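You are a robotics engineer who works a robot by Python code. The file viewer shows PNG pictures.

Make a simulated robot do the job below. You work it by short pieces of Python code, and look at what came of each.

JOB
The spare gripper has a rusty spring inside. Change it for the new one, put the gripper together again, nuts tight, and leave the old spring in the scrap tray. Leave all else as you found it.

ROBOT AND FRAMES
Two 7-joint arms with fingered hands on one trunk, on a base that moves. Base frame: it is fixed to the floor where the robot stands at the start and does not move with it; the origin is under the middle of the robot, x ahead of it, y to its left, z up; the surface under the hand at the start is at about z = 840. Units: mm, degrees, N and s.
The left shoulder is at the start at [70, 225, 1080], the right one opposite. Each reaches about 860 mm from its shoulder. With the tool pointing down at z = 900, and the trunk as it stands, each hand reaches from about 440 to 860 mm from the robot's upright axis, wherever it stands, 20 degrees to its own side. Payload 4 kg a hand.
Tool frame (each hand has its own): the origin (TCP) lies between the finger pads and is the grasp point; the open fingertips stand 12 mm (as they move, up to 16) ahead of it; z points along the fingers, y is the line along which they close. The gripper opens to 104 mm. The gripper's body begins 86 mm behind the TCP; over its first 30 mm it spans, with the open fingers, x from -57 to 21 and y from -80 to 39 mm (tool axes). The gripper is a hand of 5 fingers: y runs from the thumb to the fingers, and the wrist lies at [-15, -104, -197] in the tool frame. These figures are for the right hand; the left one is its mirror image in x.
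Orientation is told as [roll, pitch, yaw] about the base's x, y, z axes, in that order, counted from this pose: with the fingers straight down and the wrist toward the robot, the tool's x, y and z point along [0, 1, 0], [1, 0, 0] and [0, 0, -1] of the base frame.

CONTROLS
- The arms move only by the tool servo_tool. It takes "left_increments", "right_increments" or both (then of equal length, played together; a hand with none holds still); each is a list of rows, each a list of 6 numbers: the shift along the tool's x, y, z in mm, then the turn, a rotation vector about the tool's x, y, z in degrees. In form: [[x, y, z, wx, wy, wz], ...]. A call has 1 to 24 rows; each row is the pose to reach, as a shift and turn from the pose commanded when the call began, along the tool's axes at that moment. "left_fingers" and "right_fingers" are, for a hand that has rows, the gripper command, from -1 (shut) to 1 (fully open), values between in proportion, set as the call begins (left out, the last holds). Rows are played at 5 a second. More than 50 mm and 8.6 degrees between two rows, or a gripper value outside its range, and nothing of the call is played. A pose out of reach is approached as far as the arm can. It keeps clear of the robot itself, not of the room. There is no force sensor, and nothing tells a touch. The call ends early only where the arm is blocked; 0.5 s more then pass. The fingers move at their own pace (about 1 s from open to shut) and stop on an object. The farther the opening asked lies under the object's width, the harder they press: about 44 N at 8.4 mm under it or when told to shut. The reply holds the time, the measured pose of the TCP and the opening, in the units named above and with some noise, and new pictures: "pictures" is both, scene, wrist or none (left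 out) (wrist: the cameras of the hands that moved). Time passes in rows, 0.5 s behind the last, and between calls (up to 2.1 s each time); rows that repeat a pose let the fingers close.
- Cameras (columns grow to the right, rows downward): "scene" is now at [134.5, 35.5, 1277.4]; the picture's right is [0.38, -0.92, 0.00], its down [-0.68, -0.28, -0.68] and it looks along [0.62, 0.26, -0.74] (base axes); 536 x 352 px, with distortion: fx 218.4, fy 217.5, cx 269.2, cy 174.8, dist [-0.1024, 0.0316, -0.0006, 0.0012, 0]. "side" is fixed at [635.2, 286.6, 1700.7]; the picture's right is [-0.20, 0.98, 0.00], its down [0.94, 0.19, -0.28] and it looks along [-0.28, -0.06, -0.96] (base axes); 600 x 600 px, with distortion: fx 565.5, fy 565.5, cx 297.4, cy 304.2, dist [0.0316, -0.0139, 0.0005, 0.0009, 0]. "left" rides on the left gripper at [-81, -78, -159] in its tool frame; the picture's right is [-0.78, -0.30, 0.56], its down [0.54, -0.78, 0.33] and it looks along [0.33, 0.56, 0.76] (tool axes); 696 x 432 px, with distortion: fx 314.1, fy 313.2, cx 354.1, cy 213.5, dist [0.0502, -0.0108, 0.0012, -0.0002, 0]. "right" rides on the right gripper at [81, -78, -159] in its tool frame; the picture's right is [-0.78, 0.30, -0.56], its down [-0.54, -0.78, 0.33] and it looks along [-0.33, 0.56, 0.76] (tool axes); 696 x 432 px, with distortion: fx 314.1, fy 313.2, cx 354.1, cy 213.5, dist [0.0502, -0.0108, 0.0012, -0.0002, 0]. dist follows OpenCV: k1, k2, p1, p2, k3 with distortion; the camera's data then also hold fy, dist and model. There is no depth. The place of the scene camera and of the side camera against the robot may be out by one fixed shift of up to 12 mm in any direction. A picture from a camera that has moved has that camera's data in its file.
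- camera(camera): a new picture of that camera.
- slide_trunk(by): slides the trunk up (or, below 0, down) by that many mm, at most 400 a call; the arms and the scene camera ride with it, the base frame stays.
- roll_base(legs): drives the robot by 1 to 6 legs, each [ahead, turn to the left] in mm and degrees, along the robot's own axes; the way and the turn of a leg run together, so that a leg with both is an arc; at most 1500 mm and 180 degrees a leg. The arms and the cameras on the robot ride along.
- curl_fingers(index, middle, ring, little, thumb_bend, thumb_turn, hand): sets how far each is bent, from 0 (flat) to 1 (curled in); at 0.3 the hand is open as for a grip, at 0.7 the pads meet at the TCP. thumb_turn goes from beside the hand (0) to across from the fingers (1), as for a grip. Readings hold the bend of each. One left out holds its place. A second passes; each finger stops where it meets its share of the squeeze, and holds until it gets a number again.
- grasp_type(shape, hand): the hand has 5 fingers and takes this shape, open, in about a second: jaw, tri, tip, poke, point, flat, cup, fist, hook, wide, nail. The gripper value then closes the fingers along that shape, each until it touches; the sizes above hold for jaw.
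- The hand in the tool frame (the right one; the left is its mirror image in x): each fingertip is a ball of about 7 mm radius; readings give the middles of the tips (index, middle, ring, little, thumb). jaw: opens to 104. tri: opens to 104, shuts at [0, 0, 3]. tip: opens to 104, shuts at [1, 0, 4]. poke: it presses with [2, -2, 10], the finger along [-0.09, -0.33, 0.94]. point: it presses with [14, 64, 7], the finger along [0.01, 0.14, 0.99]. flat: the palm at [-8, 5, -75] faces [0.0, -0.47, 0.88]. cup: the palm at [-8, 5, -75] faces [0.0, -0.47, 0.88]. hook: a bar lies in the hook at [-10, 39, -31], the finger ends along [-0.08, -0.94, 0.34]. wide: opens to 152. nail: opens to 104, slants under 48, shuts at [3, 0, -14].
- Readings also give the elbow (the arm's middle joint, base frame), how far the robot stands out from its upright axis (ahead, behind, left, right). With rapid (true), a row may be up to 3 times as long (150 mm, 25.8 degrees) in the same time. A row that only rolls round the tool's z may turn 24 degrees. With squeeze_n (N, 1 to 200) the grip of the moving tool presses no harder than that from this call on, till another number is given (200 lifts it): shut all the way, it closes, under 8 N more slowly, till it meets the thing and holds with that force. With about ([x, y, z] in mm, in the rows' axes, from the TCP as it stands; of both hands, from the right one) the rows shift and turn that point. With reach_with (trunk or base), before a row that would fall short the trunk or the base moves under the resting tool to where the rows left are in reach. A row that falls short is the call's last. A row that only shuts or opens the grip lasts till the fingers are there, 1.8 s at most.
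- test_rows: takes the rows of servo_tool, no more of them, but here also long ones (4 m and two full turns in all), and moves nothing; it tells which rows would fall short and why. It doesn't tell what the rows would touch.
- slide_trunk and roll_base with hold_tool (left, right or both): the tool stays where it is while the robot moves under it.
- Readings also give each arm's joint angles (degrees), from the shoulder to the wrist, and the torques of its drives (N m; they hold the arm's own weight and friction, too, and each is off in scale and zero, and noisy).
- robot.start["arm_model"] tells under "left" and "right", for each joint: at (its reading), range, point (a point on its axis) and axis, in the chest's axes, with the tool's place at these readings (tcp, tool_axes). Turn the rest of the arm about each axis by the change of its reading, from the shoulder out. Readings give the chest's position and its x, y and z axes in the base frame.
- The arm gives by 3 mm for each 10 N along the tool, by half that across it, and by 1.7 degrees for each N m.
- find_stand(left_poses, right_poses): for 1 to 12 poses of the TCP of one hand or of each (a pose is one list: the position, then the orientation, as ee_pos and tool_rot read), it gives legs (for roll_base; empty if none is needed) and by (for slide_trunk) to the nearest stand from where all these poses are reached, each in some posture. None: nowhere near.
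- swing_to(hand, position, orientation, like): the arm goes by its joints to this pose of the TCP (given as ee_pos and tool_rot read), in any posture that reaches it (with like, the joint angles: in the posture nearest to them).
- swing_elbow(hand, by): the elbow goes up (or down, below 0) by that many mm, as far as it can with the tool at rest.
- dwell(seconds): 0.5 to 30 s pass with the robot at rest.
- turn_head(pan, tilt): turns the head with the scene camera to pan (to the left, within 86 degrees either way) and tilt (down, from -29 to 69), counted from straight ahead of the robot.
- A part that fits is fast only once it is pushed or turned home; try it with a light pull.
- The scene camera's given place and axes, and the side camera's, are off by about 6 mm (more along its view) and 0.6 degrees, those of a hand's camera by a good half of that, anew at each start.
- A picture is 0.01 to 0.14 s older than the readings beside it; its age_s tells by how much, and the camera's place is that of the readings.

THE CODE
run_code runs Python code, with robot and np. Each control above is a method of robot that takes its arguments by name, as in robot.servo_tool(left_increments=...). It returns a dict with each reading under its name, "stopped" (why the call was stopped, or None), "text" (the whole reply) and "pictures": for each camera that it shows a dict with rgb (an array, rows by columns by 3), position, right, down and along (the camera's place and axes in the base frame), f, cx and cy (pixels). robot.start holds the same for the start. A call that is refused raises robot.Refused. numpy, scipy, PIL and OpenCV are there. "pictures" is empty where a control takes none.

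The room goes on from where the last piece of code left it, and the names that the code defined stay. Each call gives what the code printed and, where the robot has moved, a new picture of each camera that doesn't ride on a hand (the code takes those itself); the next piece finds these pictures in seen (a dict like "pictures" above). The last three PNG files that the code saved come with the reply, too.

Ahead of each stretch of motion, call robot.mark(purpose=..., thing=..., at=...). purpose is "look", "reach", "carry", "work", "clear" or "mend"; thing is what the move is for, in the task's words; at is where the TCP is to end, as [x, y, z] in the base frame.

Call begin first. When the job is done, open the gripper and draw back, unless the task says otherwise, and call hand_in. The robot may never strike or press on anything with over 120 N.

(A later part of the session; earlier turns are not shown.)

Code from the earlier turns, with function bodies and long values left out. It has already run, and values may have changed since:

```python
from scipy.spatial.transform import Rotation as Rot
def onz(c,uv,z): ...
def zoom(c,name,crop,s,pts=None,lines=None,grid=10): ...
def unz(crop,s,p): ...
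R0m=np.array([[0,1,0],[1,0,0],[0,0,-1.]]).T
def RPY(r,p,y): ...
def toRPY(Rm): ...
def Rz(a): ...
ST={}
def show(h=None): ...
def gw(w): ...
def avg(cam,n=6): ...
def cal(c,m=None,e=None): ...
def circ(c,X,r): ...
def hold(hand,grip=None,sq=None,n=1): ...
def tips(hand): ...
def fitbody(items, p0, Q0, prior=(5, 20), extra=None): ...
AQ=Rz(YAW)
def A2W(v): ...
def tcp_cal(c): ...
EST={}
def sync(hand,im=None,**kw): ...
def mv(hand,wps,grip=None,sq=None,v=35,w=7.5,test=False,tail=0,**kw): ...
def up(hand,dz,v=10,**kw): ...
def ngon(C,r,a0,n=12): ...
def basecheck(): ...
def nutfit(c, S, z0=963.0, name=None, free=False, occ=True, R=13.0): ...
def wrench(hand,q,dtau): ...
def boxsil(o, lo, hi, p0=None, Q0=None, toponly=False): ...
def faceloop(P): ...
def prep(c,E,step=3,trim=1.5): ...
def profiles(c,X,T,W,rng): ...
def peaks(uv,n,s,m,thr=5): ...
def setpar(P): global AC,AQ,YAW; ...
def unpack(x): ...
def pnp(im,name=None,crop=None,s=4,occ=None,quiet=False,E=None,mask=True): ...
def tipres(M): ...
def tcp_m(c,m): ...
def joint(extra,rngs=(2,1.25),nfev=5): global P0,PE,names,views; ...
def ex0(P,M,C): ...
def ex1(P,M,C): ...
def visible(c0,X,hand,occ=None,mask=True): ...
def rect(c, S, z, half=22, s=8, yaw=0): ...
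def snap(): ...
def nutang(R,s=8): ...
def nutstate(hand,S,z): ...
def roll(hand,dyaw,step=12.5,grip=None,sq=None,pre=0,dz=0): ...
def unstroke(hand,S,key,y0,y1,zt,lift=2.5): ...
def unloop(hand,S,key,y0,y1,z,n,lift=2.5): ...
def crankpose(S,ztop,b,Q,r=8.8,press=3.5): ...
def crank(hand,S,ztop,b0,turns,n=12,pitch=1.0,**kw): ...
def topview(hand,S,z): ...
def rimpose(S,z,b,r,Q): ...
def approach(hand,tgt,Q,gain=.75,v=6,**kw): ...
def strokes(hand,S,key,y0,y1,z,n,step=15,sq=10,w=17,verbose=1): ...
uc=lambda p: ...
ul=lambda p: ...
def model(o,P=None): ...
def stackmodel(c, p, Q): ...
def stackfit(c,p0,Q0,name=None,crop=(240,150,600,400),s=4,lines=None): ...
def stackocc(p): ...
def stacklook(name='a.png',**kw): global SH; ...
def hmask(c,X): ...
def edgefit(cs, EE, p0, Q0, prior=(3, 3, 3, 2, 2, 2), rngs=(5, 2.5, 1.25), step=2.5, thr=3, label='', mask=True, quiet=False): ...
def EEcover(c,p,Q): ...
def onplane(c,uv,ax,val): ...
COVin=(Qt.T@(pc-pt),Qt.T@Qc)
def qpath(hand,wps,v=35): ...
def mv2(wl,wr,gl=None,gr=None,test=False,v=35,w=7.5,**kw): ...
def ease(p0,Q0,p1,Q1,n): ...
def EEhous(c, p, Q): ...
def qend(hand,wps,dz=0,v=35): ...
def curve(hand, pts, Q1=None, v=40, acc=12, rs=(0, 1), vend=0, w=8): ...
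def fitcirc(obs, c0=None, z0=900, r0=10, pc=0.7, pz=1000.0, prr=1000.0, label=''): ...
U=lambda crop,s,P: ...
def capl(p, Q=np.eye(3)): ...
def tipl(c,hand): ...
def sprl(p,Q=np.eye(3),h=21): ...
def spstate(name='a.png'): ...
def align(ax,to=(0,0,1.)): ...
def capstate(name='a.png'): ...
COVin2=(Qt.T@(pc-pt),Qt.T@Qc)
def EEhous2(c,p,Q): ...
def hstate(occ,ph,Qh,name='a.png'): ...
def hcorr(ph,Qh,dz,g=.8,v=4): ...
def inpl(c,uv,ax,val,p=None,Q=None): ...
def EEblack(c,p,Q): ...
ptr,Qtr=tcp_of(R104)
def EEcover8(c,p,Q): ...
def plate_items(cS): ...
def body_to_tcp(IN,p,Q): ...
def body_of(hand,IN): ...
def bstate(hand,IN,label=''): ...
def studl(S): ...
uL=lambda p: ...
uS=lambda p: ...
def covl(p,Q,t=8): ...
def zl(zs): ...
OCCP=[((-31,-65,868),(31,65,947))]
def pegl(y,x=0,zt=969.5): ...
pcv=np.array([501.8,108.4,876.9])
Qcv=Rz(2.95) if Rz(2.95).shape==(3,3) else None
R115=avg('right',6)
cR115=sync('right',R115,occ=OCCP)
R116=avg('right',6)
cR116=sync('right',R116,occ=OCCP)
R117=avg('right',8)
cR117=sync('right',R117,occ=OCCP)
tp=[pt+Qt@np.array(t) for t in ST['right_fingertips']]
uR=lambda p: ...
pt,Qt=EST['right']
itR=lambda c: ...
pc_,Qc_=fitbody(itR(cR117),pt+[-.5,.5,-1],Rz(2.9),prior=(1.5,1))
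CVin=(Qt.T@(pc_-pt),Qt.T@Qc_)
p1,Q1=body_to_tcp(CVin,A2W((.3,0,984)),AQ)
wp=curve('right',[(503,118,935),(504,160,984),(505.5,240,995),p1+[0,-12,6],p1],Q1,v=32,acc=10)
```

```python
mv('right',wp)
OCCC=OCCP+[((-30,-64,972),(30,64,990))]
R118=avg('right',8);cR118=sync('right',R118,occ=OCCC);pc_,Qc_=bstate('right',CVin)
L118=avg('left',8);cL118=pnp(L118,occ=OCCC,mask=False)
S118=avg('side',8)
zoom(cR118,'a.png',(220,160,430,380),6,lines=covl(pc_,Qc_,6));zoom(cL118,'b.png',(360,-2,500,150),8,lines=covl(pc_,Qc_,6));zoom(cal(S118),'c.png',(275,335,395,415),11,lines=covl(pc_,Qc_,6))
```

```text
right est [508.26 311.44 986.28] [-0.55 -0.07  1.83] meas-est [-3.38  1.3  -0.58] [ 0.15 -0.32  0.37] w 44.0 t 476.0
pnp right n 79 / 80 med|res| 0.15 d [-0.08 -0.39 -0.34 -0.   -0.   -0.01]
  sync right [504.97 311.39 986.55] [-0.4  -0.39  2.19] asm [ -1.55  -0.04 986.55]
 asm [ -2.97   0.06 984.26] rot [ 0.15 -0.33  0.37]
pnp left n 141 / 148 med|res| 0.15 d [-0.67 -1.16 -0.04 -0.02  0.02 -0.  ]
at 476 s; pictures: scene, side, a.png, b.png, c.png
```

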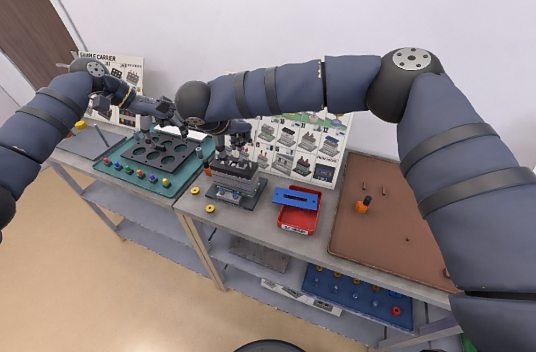

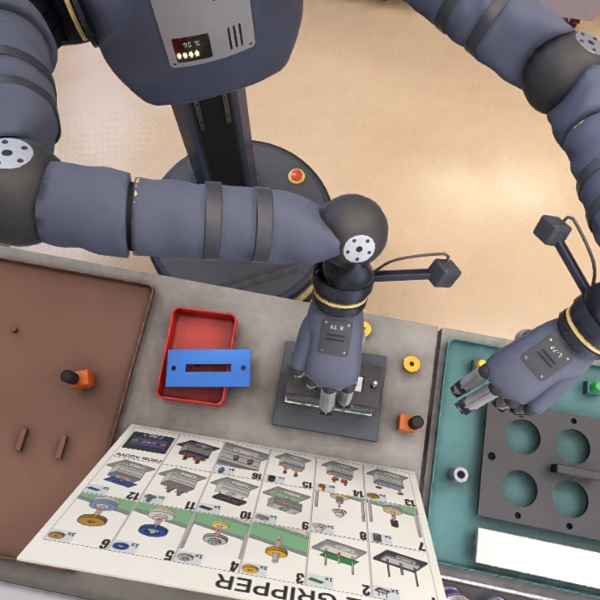

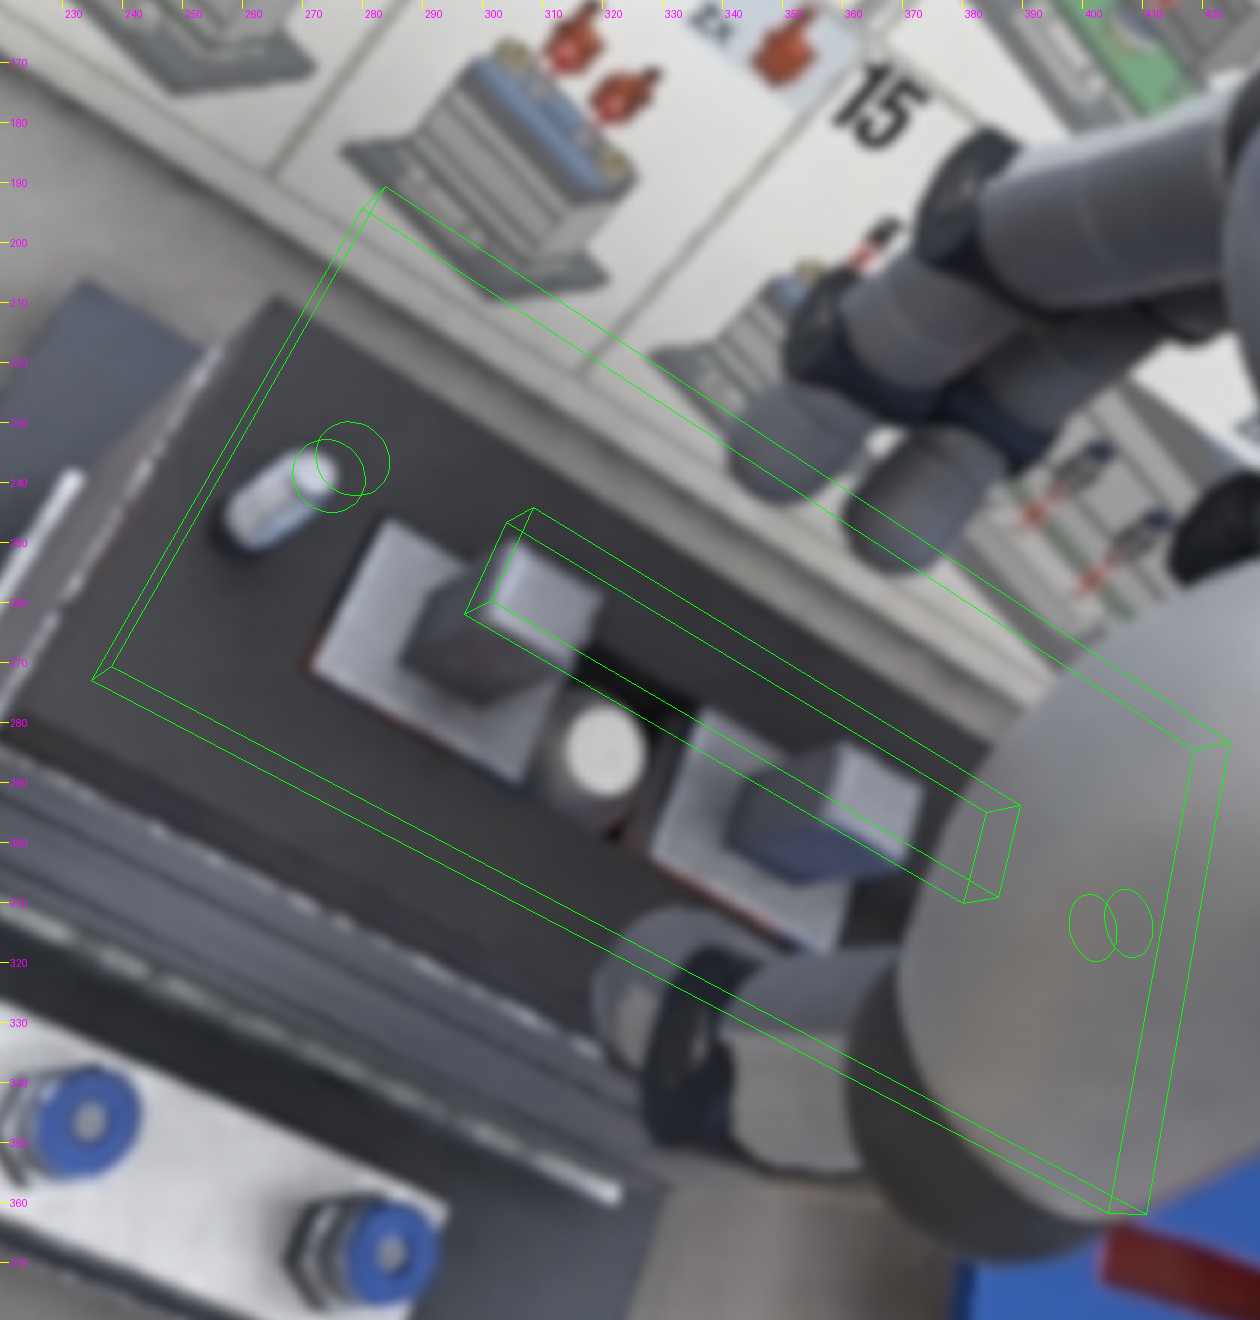

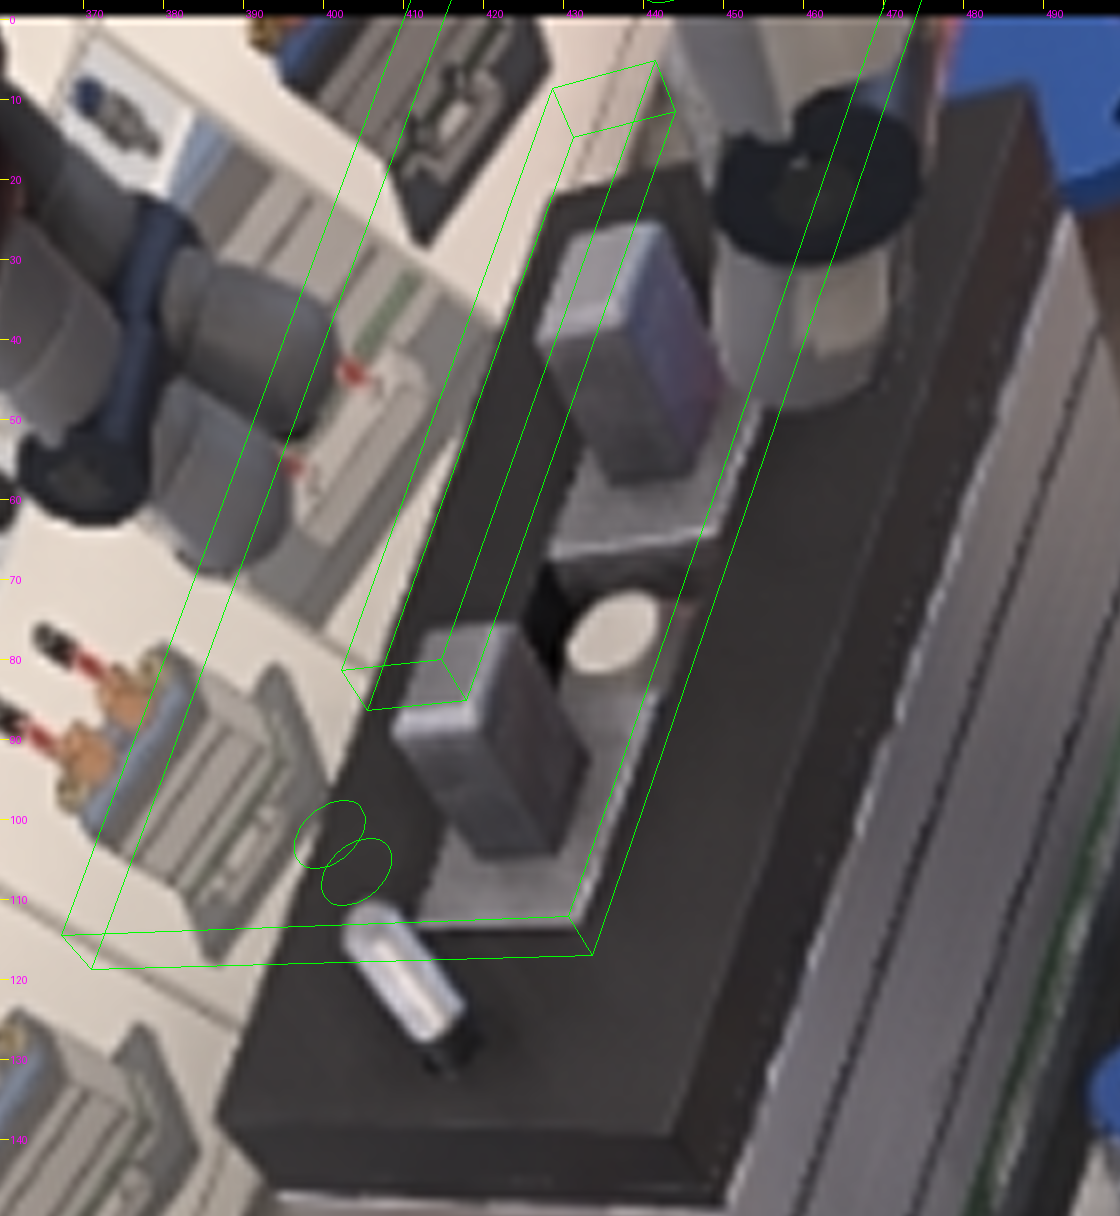

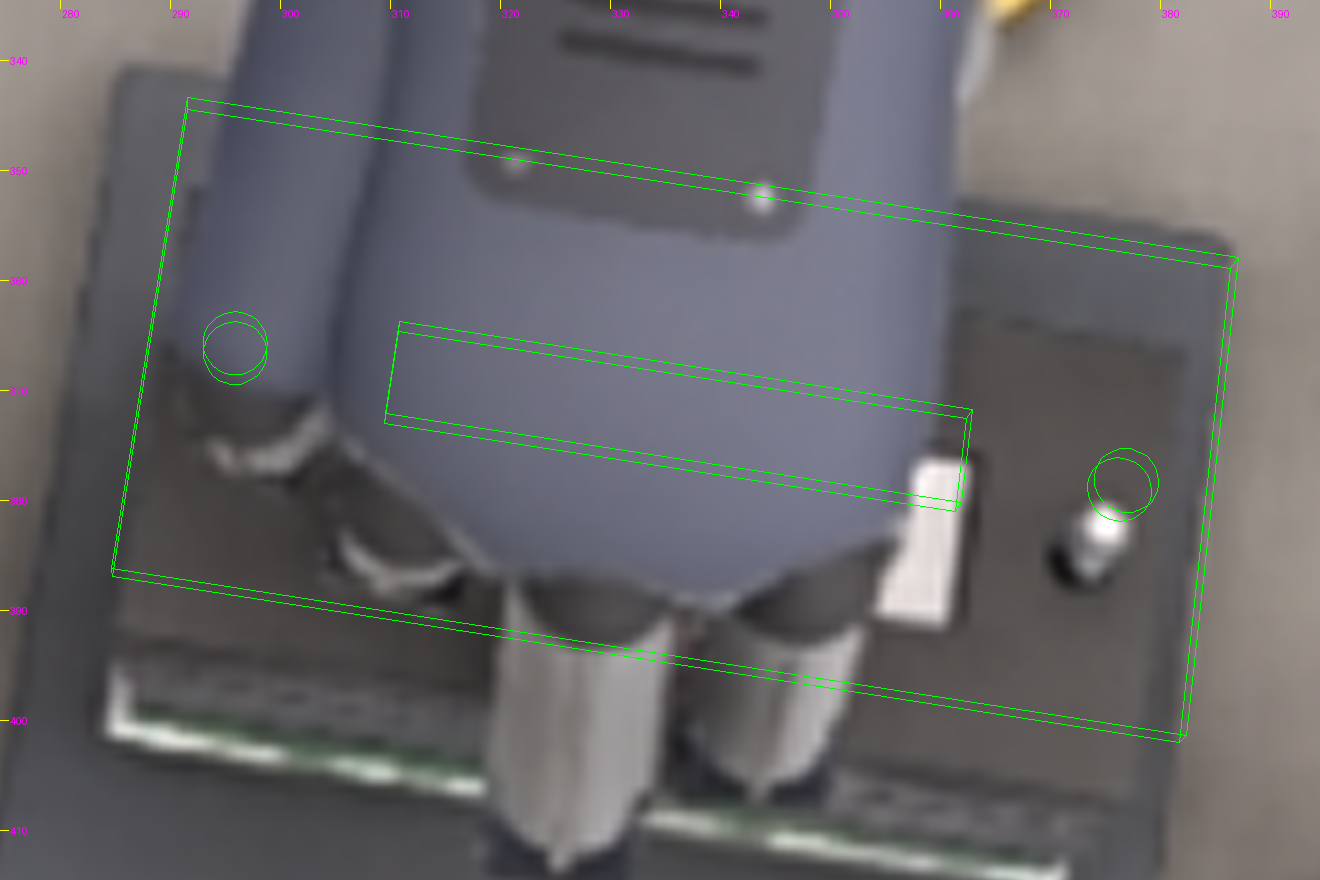

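```python
OCCP=[((-31,-65,868),(31,65,947))]
cS118=pnp(S118,occ=OCCP+[((-130,-90,900),(50,25,1200))],mask=False);C118=avg('scene',10)
zoom(cS118,'a.png',(145,300,265,415),11);zoom(cR118,'b.png',(340,330,520,432),7);zoom(cL118,'c.png',(460,-2,580,50),11)
```

```text
pnp side n 52 / 52 med|res| 0.17 d [-0.06  0.01 -0.24 -0.    0.   -0.  ]
at 476 s; pictures: a.png, b.png, c.png
```

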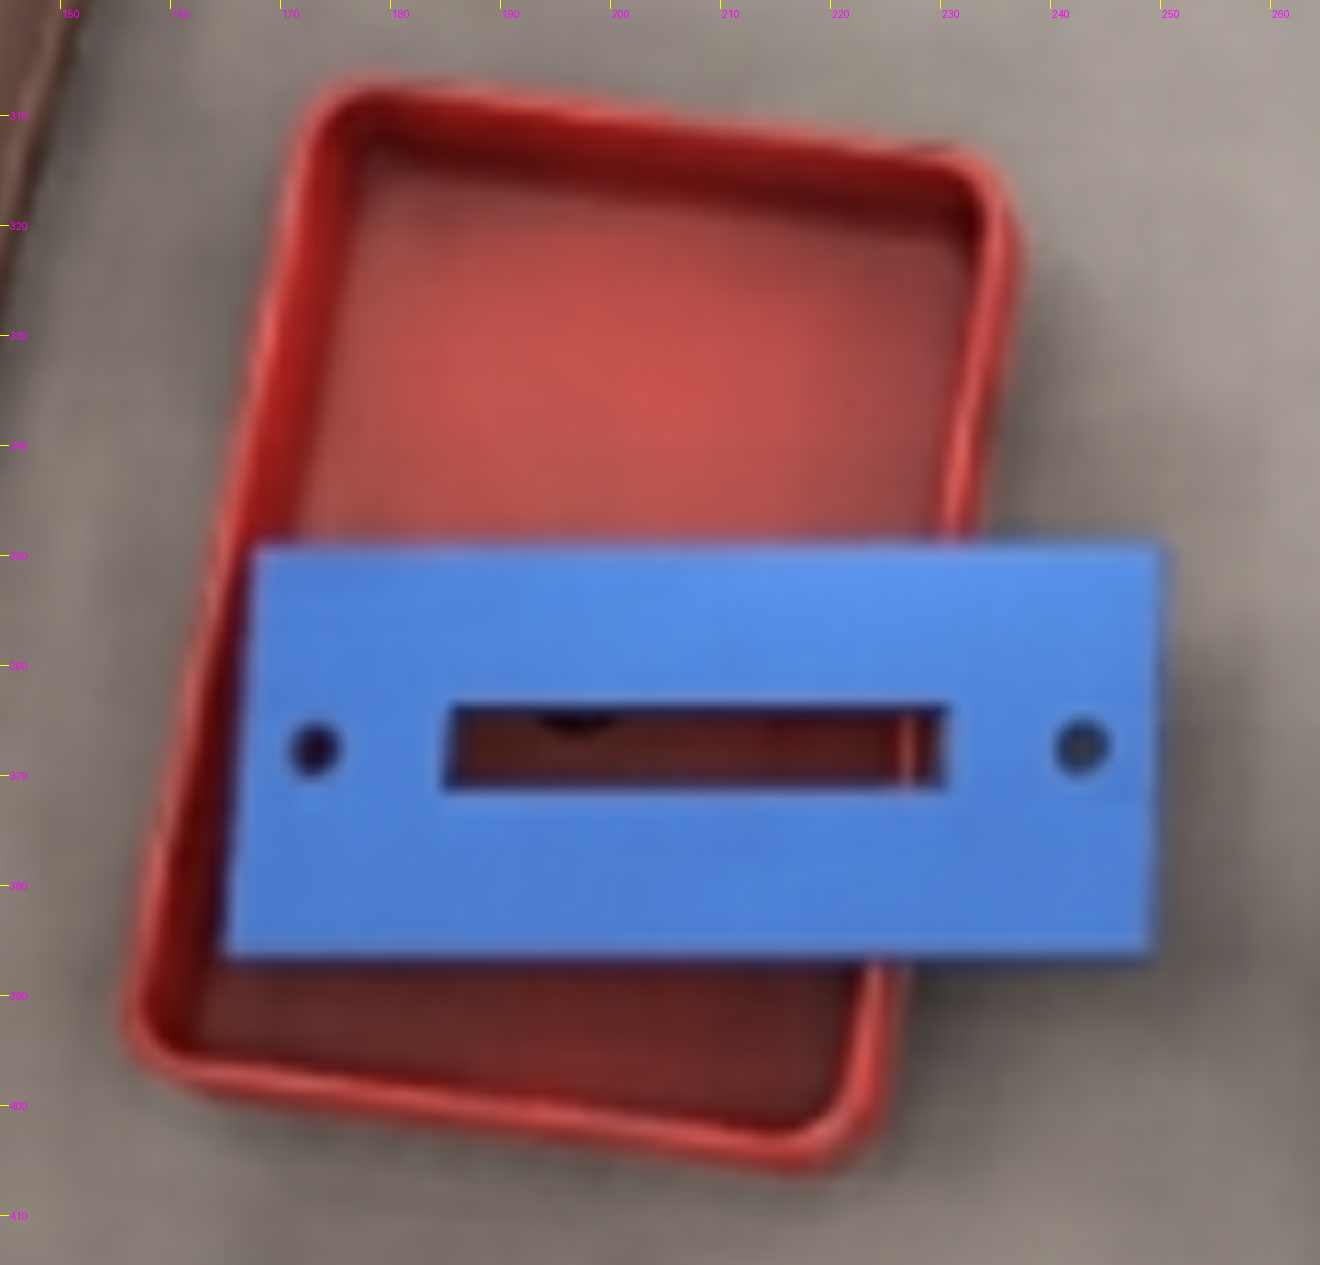

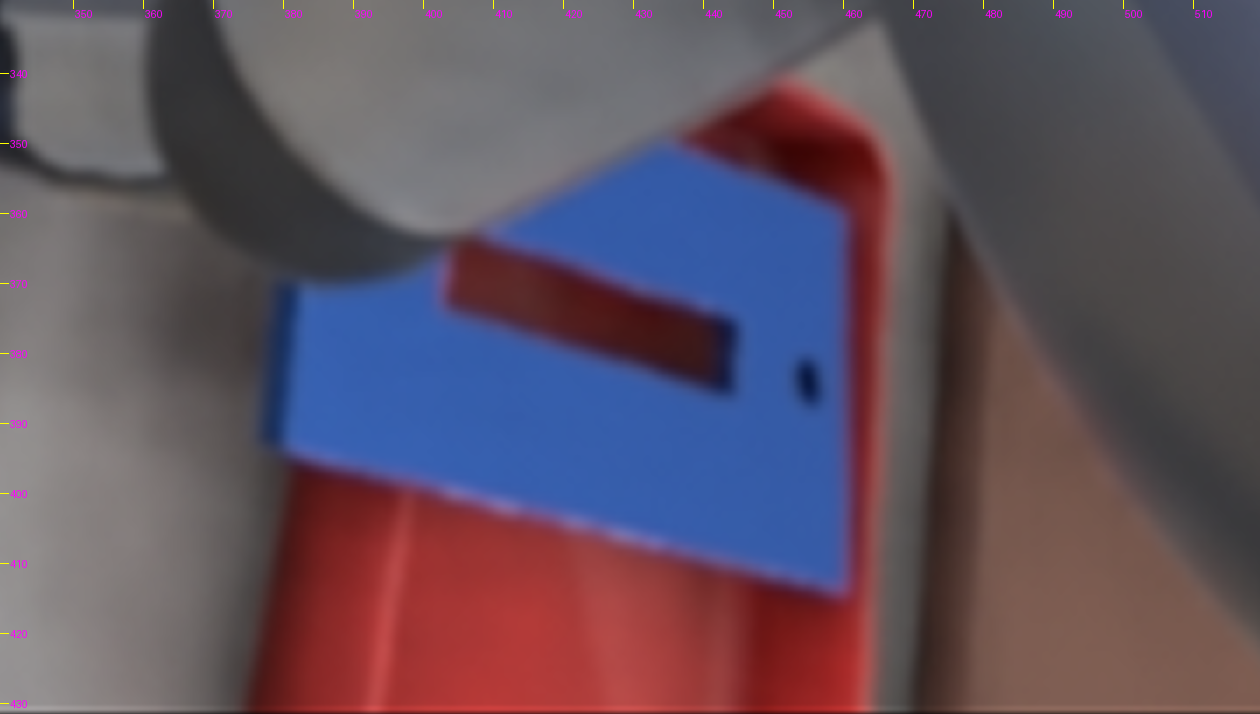

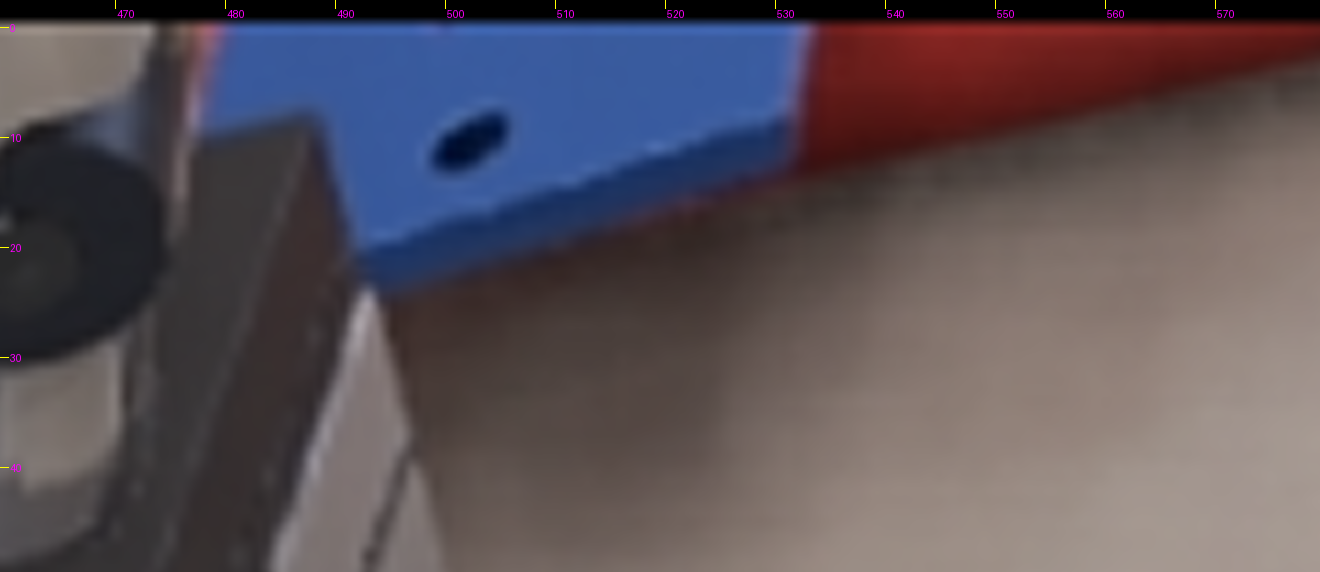

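```python
uS=lambda p:unz((145,300,265,415),11,p);uR=lambda p:unz((340,330,520,432),7,p);uL=lambda p:unz((460,-2,580,50),11,p)
it=[(cS118,'p',m,uS(u),.35) for m,u in(((-28,-62,0),(252,543)),((-28,62,0),(1165,540)),((28,62,0),(1153,955)),((28,-62,0),(221,957)),((0,-52,0),(315,749)),((0,52,0),(1082,747)))]
it+=[(cR118,'p',m,uR(u),.5) for m,u in(((-28,62,0),(283,450)),((-28,-62,0),(847,597)),((28,-62,0),(848,208)),((0,-52,0),(808,382)))]
it+=[(cL118,'p',(-28,62,0),uL((792,115)),.5),(cL118,'p',(0,52,0),uL((470,143)),.4),(cL118,'l',[(-28,62,0),(28,62,0)],uL((370,246)),.4)]
pcv,Qcv=fitbody(it,np.array([513,125,872.]),Rz(11),prior=(10,15));print(pcv,Rot.from_matrix(Qcv).as_euler('xyz',degrees=True))
print([np.round(pcv+Qcv@v,1) for v in((-28,-62,-6),(28,-62,-6),(-28,62,-6),(28,62,-6),(0,32,-6),(-12,-18,-6))],ptr)
zoom(cal(C118),'a.png',(265,175,335,240),16,lines=covl(pcv,Qcv,6)[:6]);zoom(cal(C118),'b.png',(265,175,335,240),16)
```

```text
res [ 1.   0.6 -0.1 -0.2 -0.8  0.   0.2  0.2 -0.6 -0.   0.2 -0.5 -0.6  0.3  0.3 -0.4 -0.3  0.7  0.5  0.1 -0.5 -0.3 -0.3  0.   0.2] sd [0.14 0.23 0.35 0.26 0.64 0.13]
[512.96 129.26 875.21] [ 3.96 -0.78 10.65]
[array([496.9,  63.7, 864.6]), array([552. ,  74.1, 865.3]), array([474. , 185.3, 873.1]), array([529. , 195.6, 873.9]), array([507. , 161. , 871.4]), array([504.5, 109.8, 867.8])] [504.9  108.34 914.29]
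at 476 s; pictures: a.png, b.png
```

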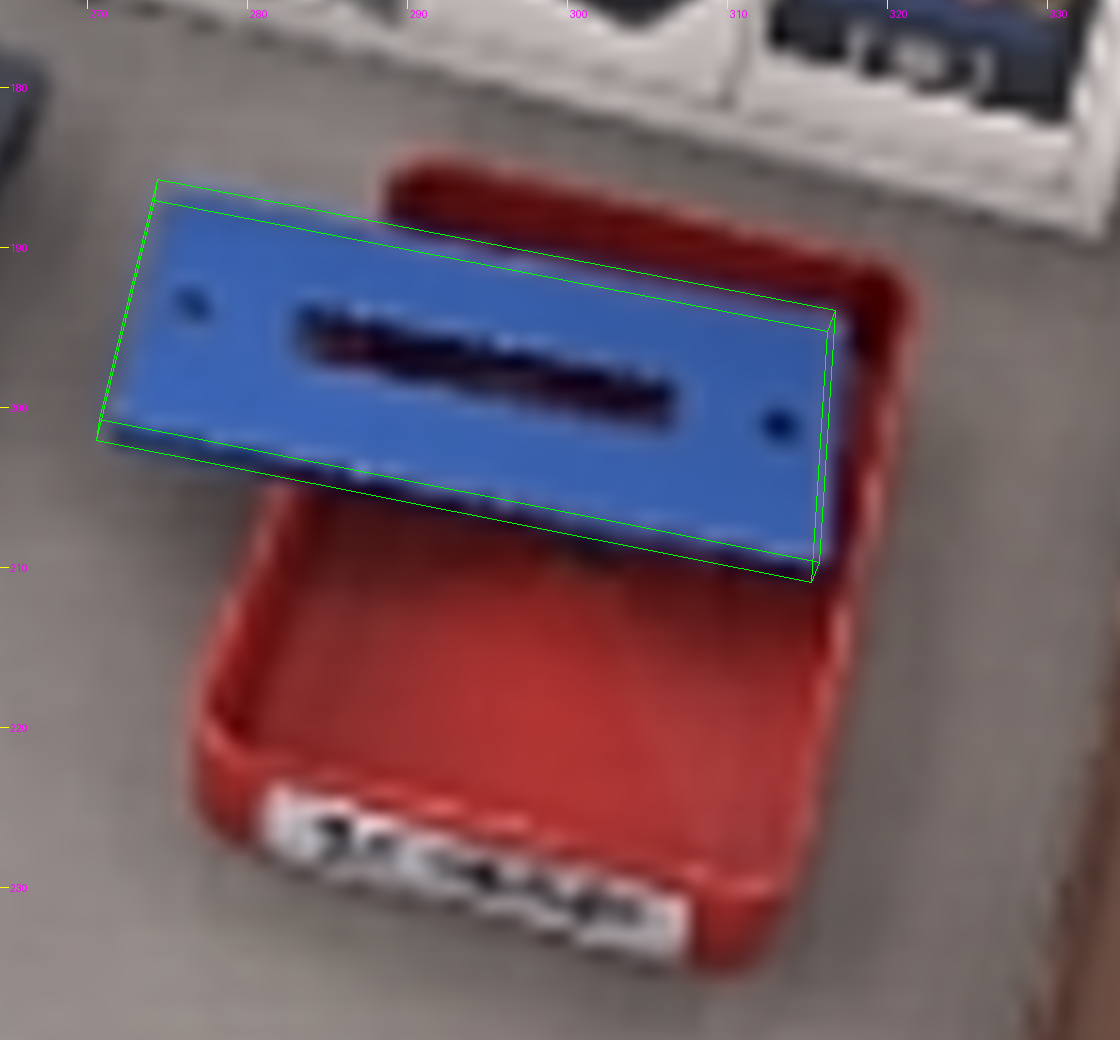

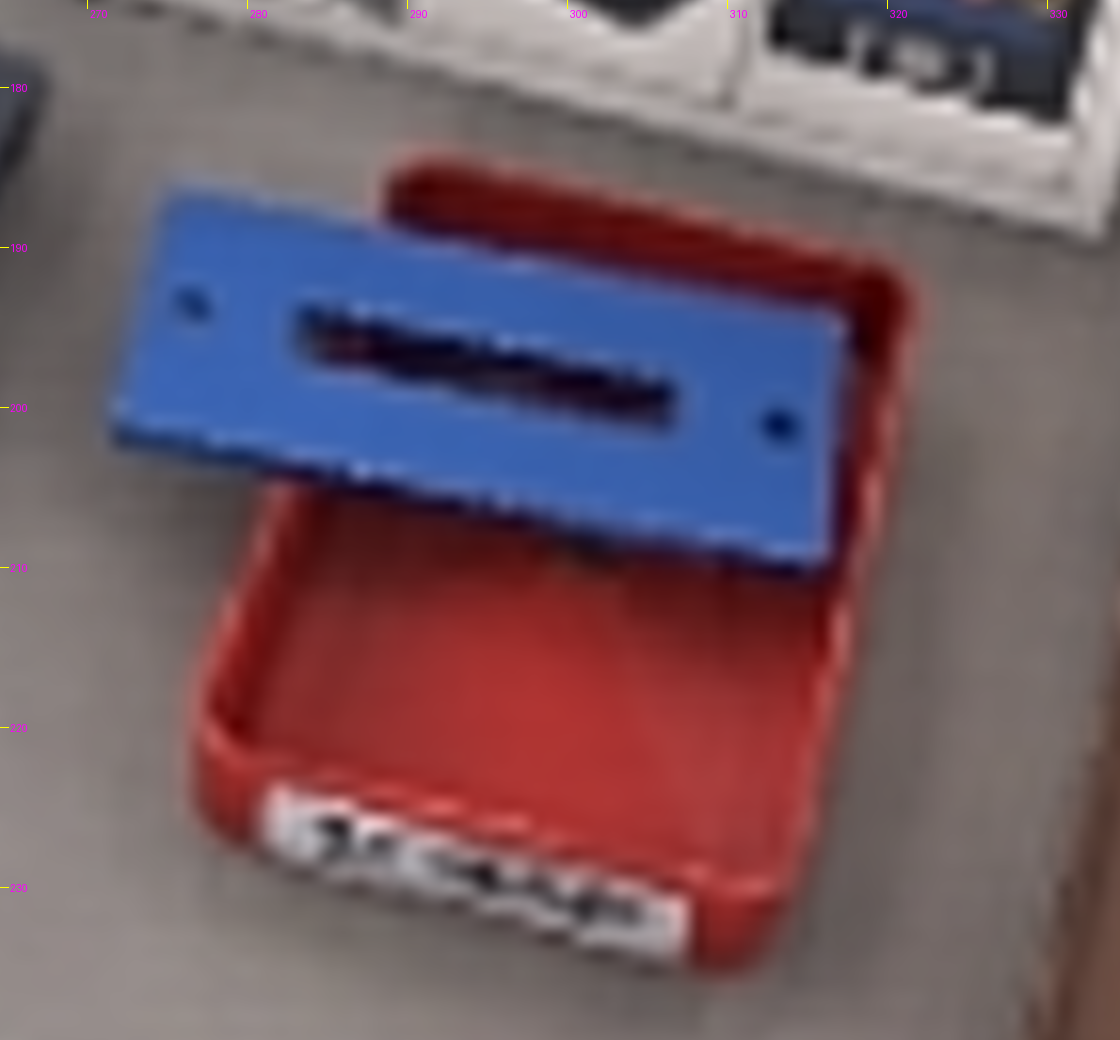

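```python
print(COVin,COVin2)
for nm,u in(('back rim mid',(300,1085)),('back rim mid',(700,1135)),('back rim mid',(500,1108)),('left rim mid',(878,1000)),('left rim mid',(955,500)),('corner mid',(848,1120)),('back inner',(500,1095)),('back inner',(720,1122)),('left inner',(862,1000))):
    X=onz(cS118,uS(u),871.4);print(nm,X,'in cover frame',np.round((X-pcv)@Qcv,1))
show()
```

```text
(array([ -0.57,  -1.41, -10.67]), array([[ 0.,  1., -0.],
       [ 1., -0.,  0.],
       [ 0., -0., -1.]])) (array([  0.79,   0.11, -11.9 ]), array([[-0.05,  0.99,  0.12],
       [ 0.99,  0.07, -0.16],
       [-0.16,  0.11, -0.98]]))
back rim mid [566.22  88.16 871.4 ] in cover frame [ 44.7 -50.4  -0.9]
back rim mid [562.43 141.4  871.4 ] in cover frame [50.8  2.5 -4.7]
back rim mid [564.07 114.73 871.4 ] in cover frame [ 47.5 -24.   -2.8]
left rim mid [540.64 160.26 871.4 ] in cover frame [32.9 25.  -6. ]
left rim mid [472.64 154.82 871.4 ] in cover frame [-34.9  32.3  -5.6]
corner mid [556.76 160.04 871.4 ] in cover frame [48.7 21.8 -6. ]
back inner [562.42 114.31 871.4 ] in cover frame [ 45.8 -24.1  -2.8]
back inner [560.27 143.57 871.4 ] in cover frame [49.1  5.  -4.8]
left inner [541.05 158.18 871.4 ] in cover frame [32.9 22.9 -5.9]
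left pos [476.2, 497.0, 999.9] rot [0.1, -0.1, -42.8] w 70.5 tri q [83.4, 32.7, -63.5, 57.5, 101.0, -82.0, -49.8]
right pos [504.7, 313.7, 984.5] rot [-0.5, -0.2, 2.3] w 44.0 tri q [108.2, 4.2, -106.9, 81.9, -105.9, 87.0, -74.8]
t 476.0 stopped None
at 476 s; pictures: none, as the robot has not moved
```

```python
Qg=Rot.from_euler('xyz',[3.96,0,10.65],degrees=True).as_matrix();QG=Qg@R0m
PG=pcv+Qg@[0,0,-3]
robot.mark(purpose='mend',thing='blue cover that slipped back onto the scrap tray',at=[float(v) for v in PG])
ph=PG+Qg@[0,0,19]
wp=curve('right',[(506,270,992),(509,195,980),(512,140,935),ph],QG,v=38,acc=12)
print(np.array([w[0] for w in wp]).round(),qend('right',wp))
if mv('right',wp,test=True):
    mv('right',wp,grip=gw(66.5))
    R119=avg('right',8);cR119=sync('right',R119,occ=OCCP)
    pt,Qt=EST['right'];tp=[pt+Qt@np.array(t) for t in ST['right_fingertips']];print([np.round((x-pcv)@Qg,1) for x in tp],(pt-pcv)@Qg)
    zoom(cR119,'a.png',(220,160,430,380),6,lines=covl(pcv,Qcv,6)+[circ(cR119,tp[i],7) for i in(0,1,4)])
```

```text
[[505. 301. 989.]
 [506. 280. 992.]
 [507. 249. 991.]
 [508. 216. 985.]
 [510. 184. 976.]
 [511. 157. 957.]
 [512. 139. 934.]
 [513. 132. 913.]
 [513. 129. 898.]
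 [513. 128. 891.]] (array([ 104.,   39., -117.,  122., -128.,   76.,  -67.]), array([0.]))
10 every row is in reach
right fingertips at the last pose, as now bent (base frame): [[541.0, 143.0, 887.0], [545.0, 127.0, 886.0], [513.0, 99.0, 945.0], [514.0, 88.0, 950.0], [483.0, 123.0, 887.0]]
right est [513.16 128.17 891.17] [ 3.96 -0.   10.65] meas-est [-0.5   0.3  -1.06] [-0.21  0.31 -0.32] w 65.5 t 478.5
pnp right n 73 / 73 med|res| 0.11 d [ 0.95 -0.51  0.73 -0.   -0.01 -0.02]
  sync right [512.49 127.59 891.37] [ 3.75  0.3  10.3 ] asm [  -0.54 -183.99  891.37]
[array([39. ,  8.2, 12. ]), array([39.6, -8.7, 12.4]), array([ -7.2, -25.1,  72.4]), array([ -9.3, -36.4,  78.2]), array([-42.8,  -0.1,  13.4])] [-0.77 -0.43 16.23]
at 478 s; pictures: scene, side, a.png
```

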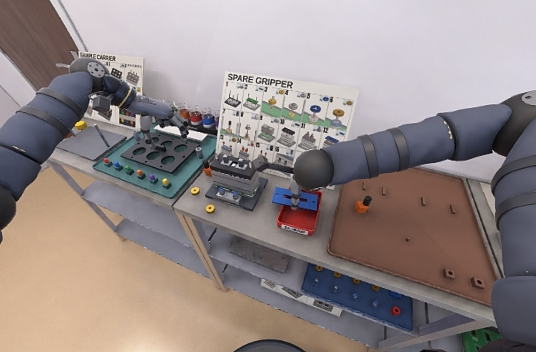

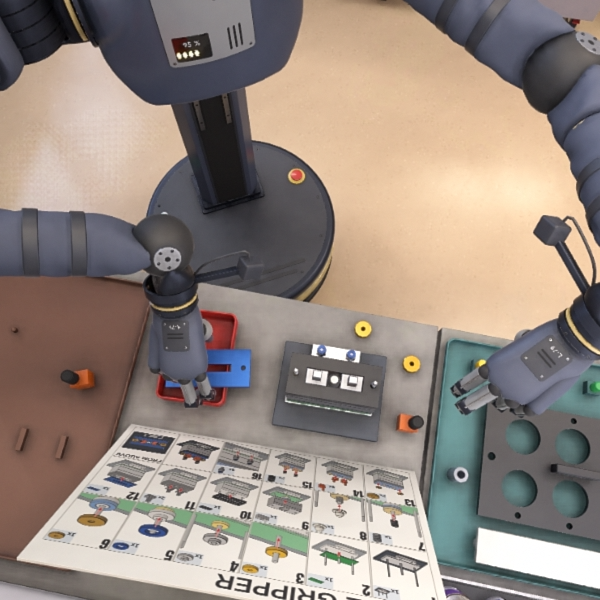

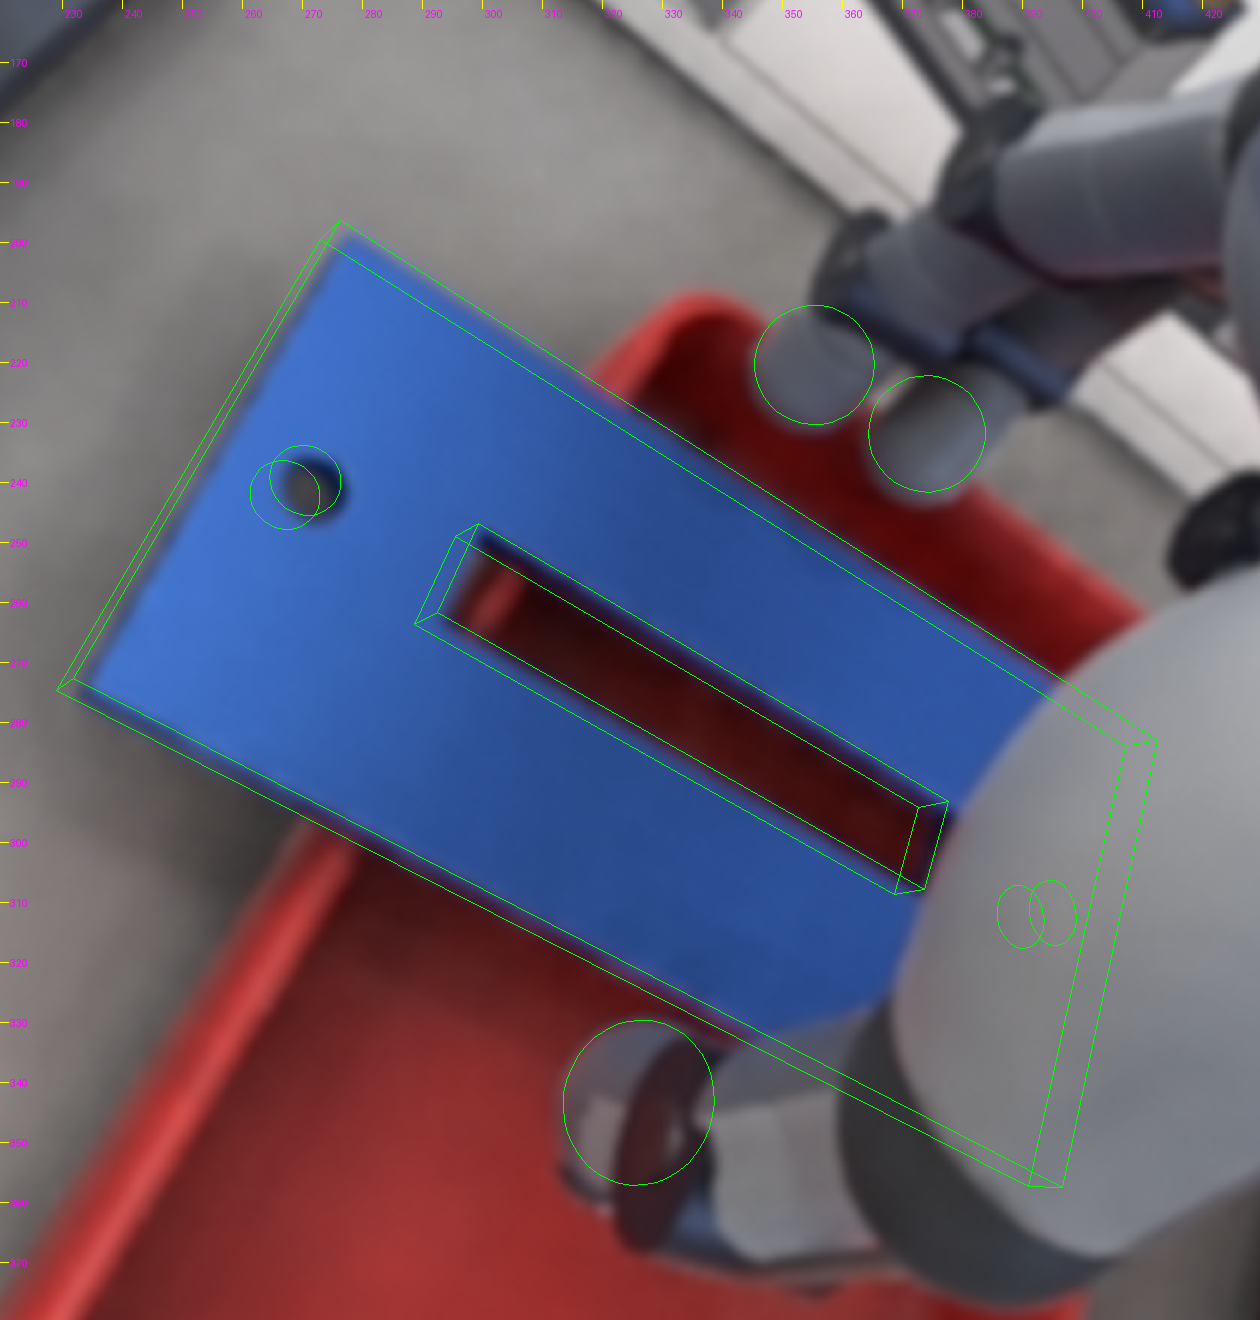

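```python
pt,Qt=EST['right'];tg=pcv+Qg@[-.7,-1,-2.8]
mv('right',[(tg+Qg@[0,0,8],QG,6),(tg,QG,4)],grip=gw(63.2))
R120=avg('right',8);cR120=sync('right',R120,occ=OCCP)
pt,Qt=EST['right'];tp=[pt+Qt@np.array(t) for t in ST['right_fingertips']];print([np.round((x-pcv)@Qg,1) for x in tp],(pt-pcv)@Qg);tips('right')
zoom(cR120,'a.png',(220,160,430,380),6,lines=covl(pcv,Qcv,6)[:6]+[circ(cR120,tp[i],7) for i in(0,1,4)])
C120=avg('scene',10);zoom(cal(C120),'b.png',(265,175,335,240),14)
```

```text
right est [512.42 128.34 872.35] [ 3.96  0.   10.65] meas-est [0.55 0.1  0.28] [ 0.17 -0.42  0.25] w 62.3 t 479.6
pnp right n 67 / 68 med|res| 0.16 d [ 0.23 -0.71  1.15  0.   -0.   -0.04]
  sync right [513.43 127.74 874.01] [ 4.14 -0.42 10.87] asm [   0.41 -183.87  874.01]
[array([38.7,  7.3, -5.4]), array([ 38.7, -10.6,  -5.9]), array([ -6.6, -26.8,  54.8]), array([ -8.7, -38.1,  60.5]), array([-38.9,  -1.6,  -4. ])] [ 0.19 -1.66 -1.09]
tips [[8.8, 38.5, 4.6], [-9.1, 38.4, 5.1], [-24.9, -6.5, -56.0], [-36.2, -8.6, -61.8], [0.2, -39.1, 2.6]] w 62.3 tq [12.74, -2.02, 4.52, -1.68, -0.81, 0.5, 0.51]
at 480 s; pictures: scene, side, a.png, b.png
```

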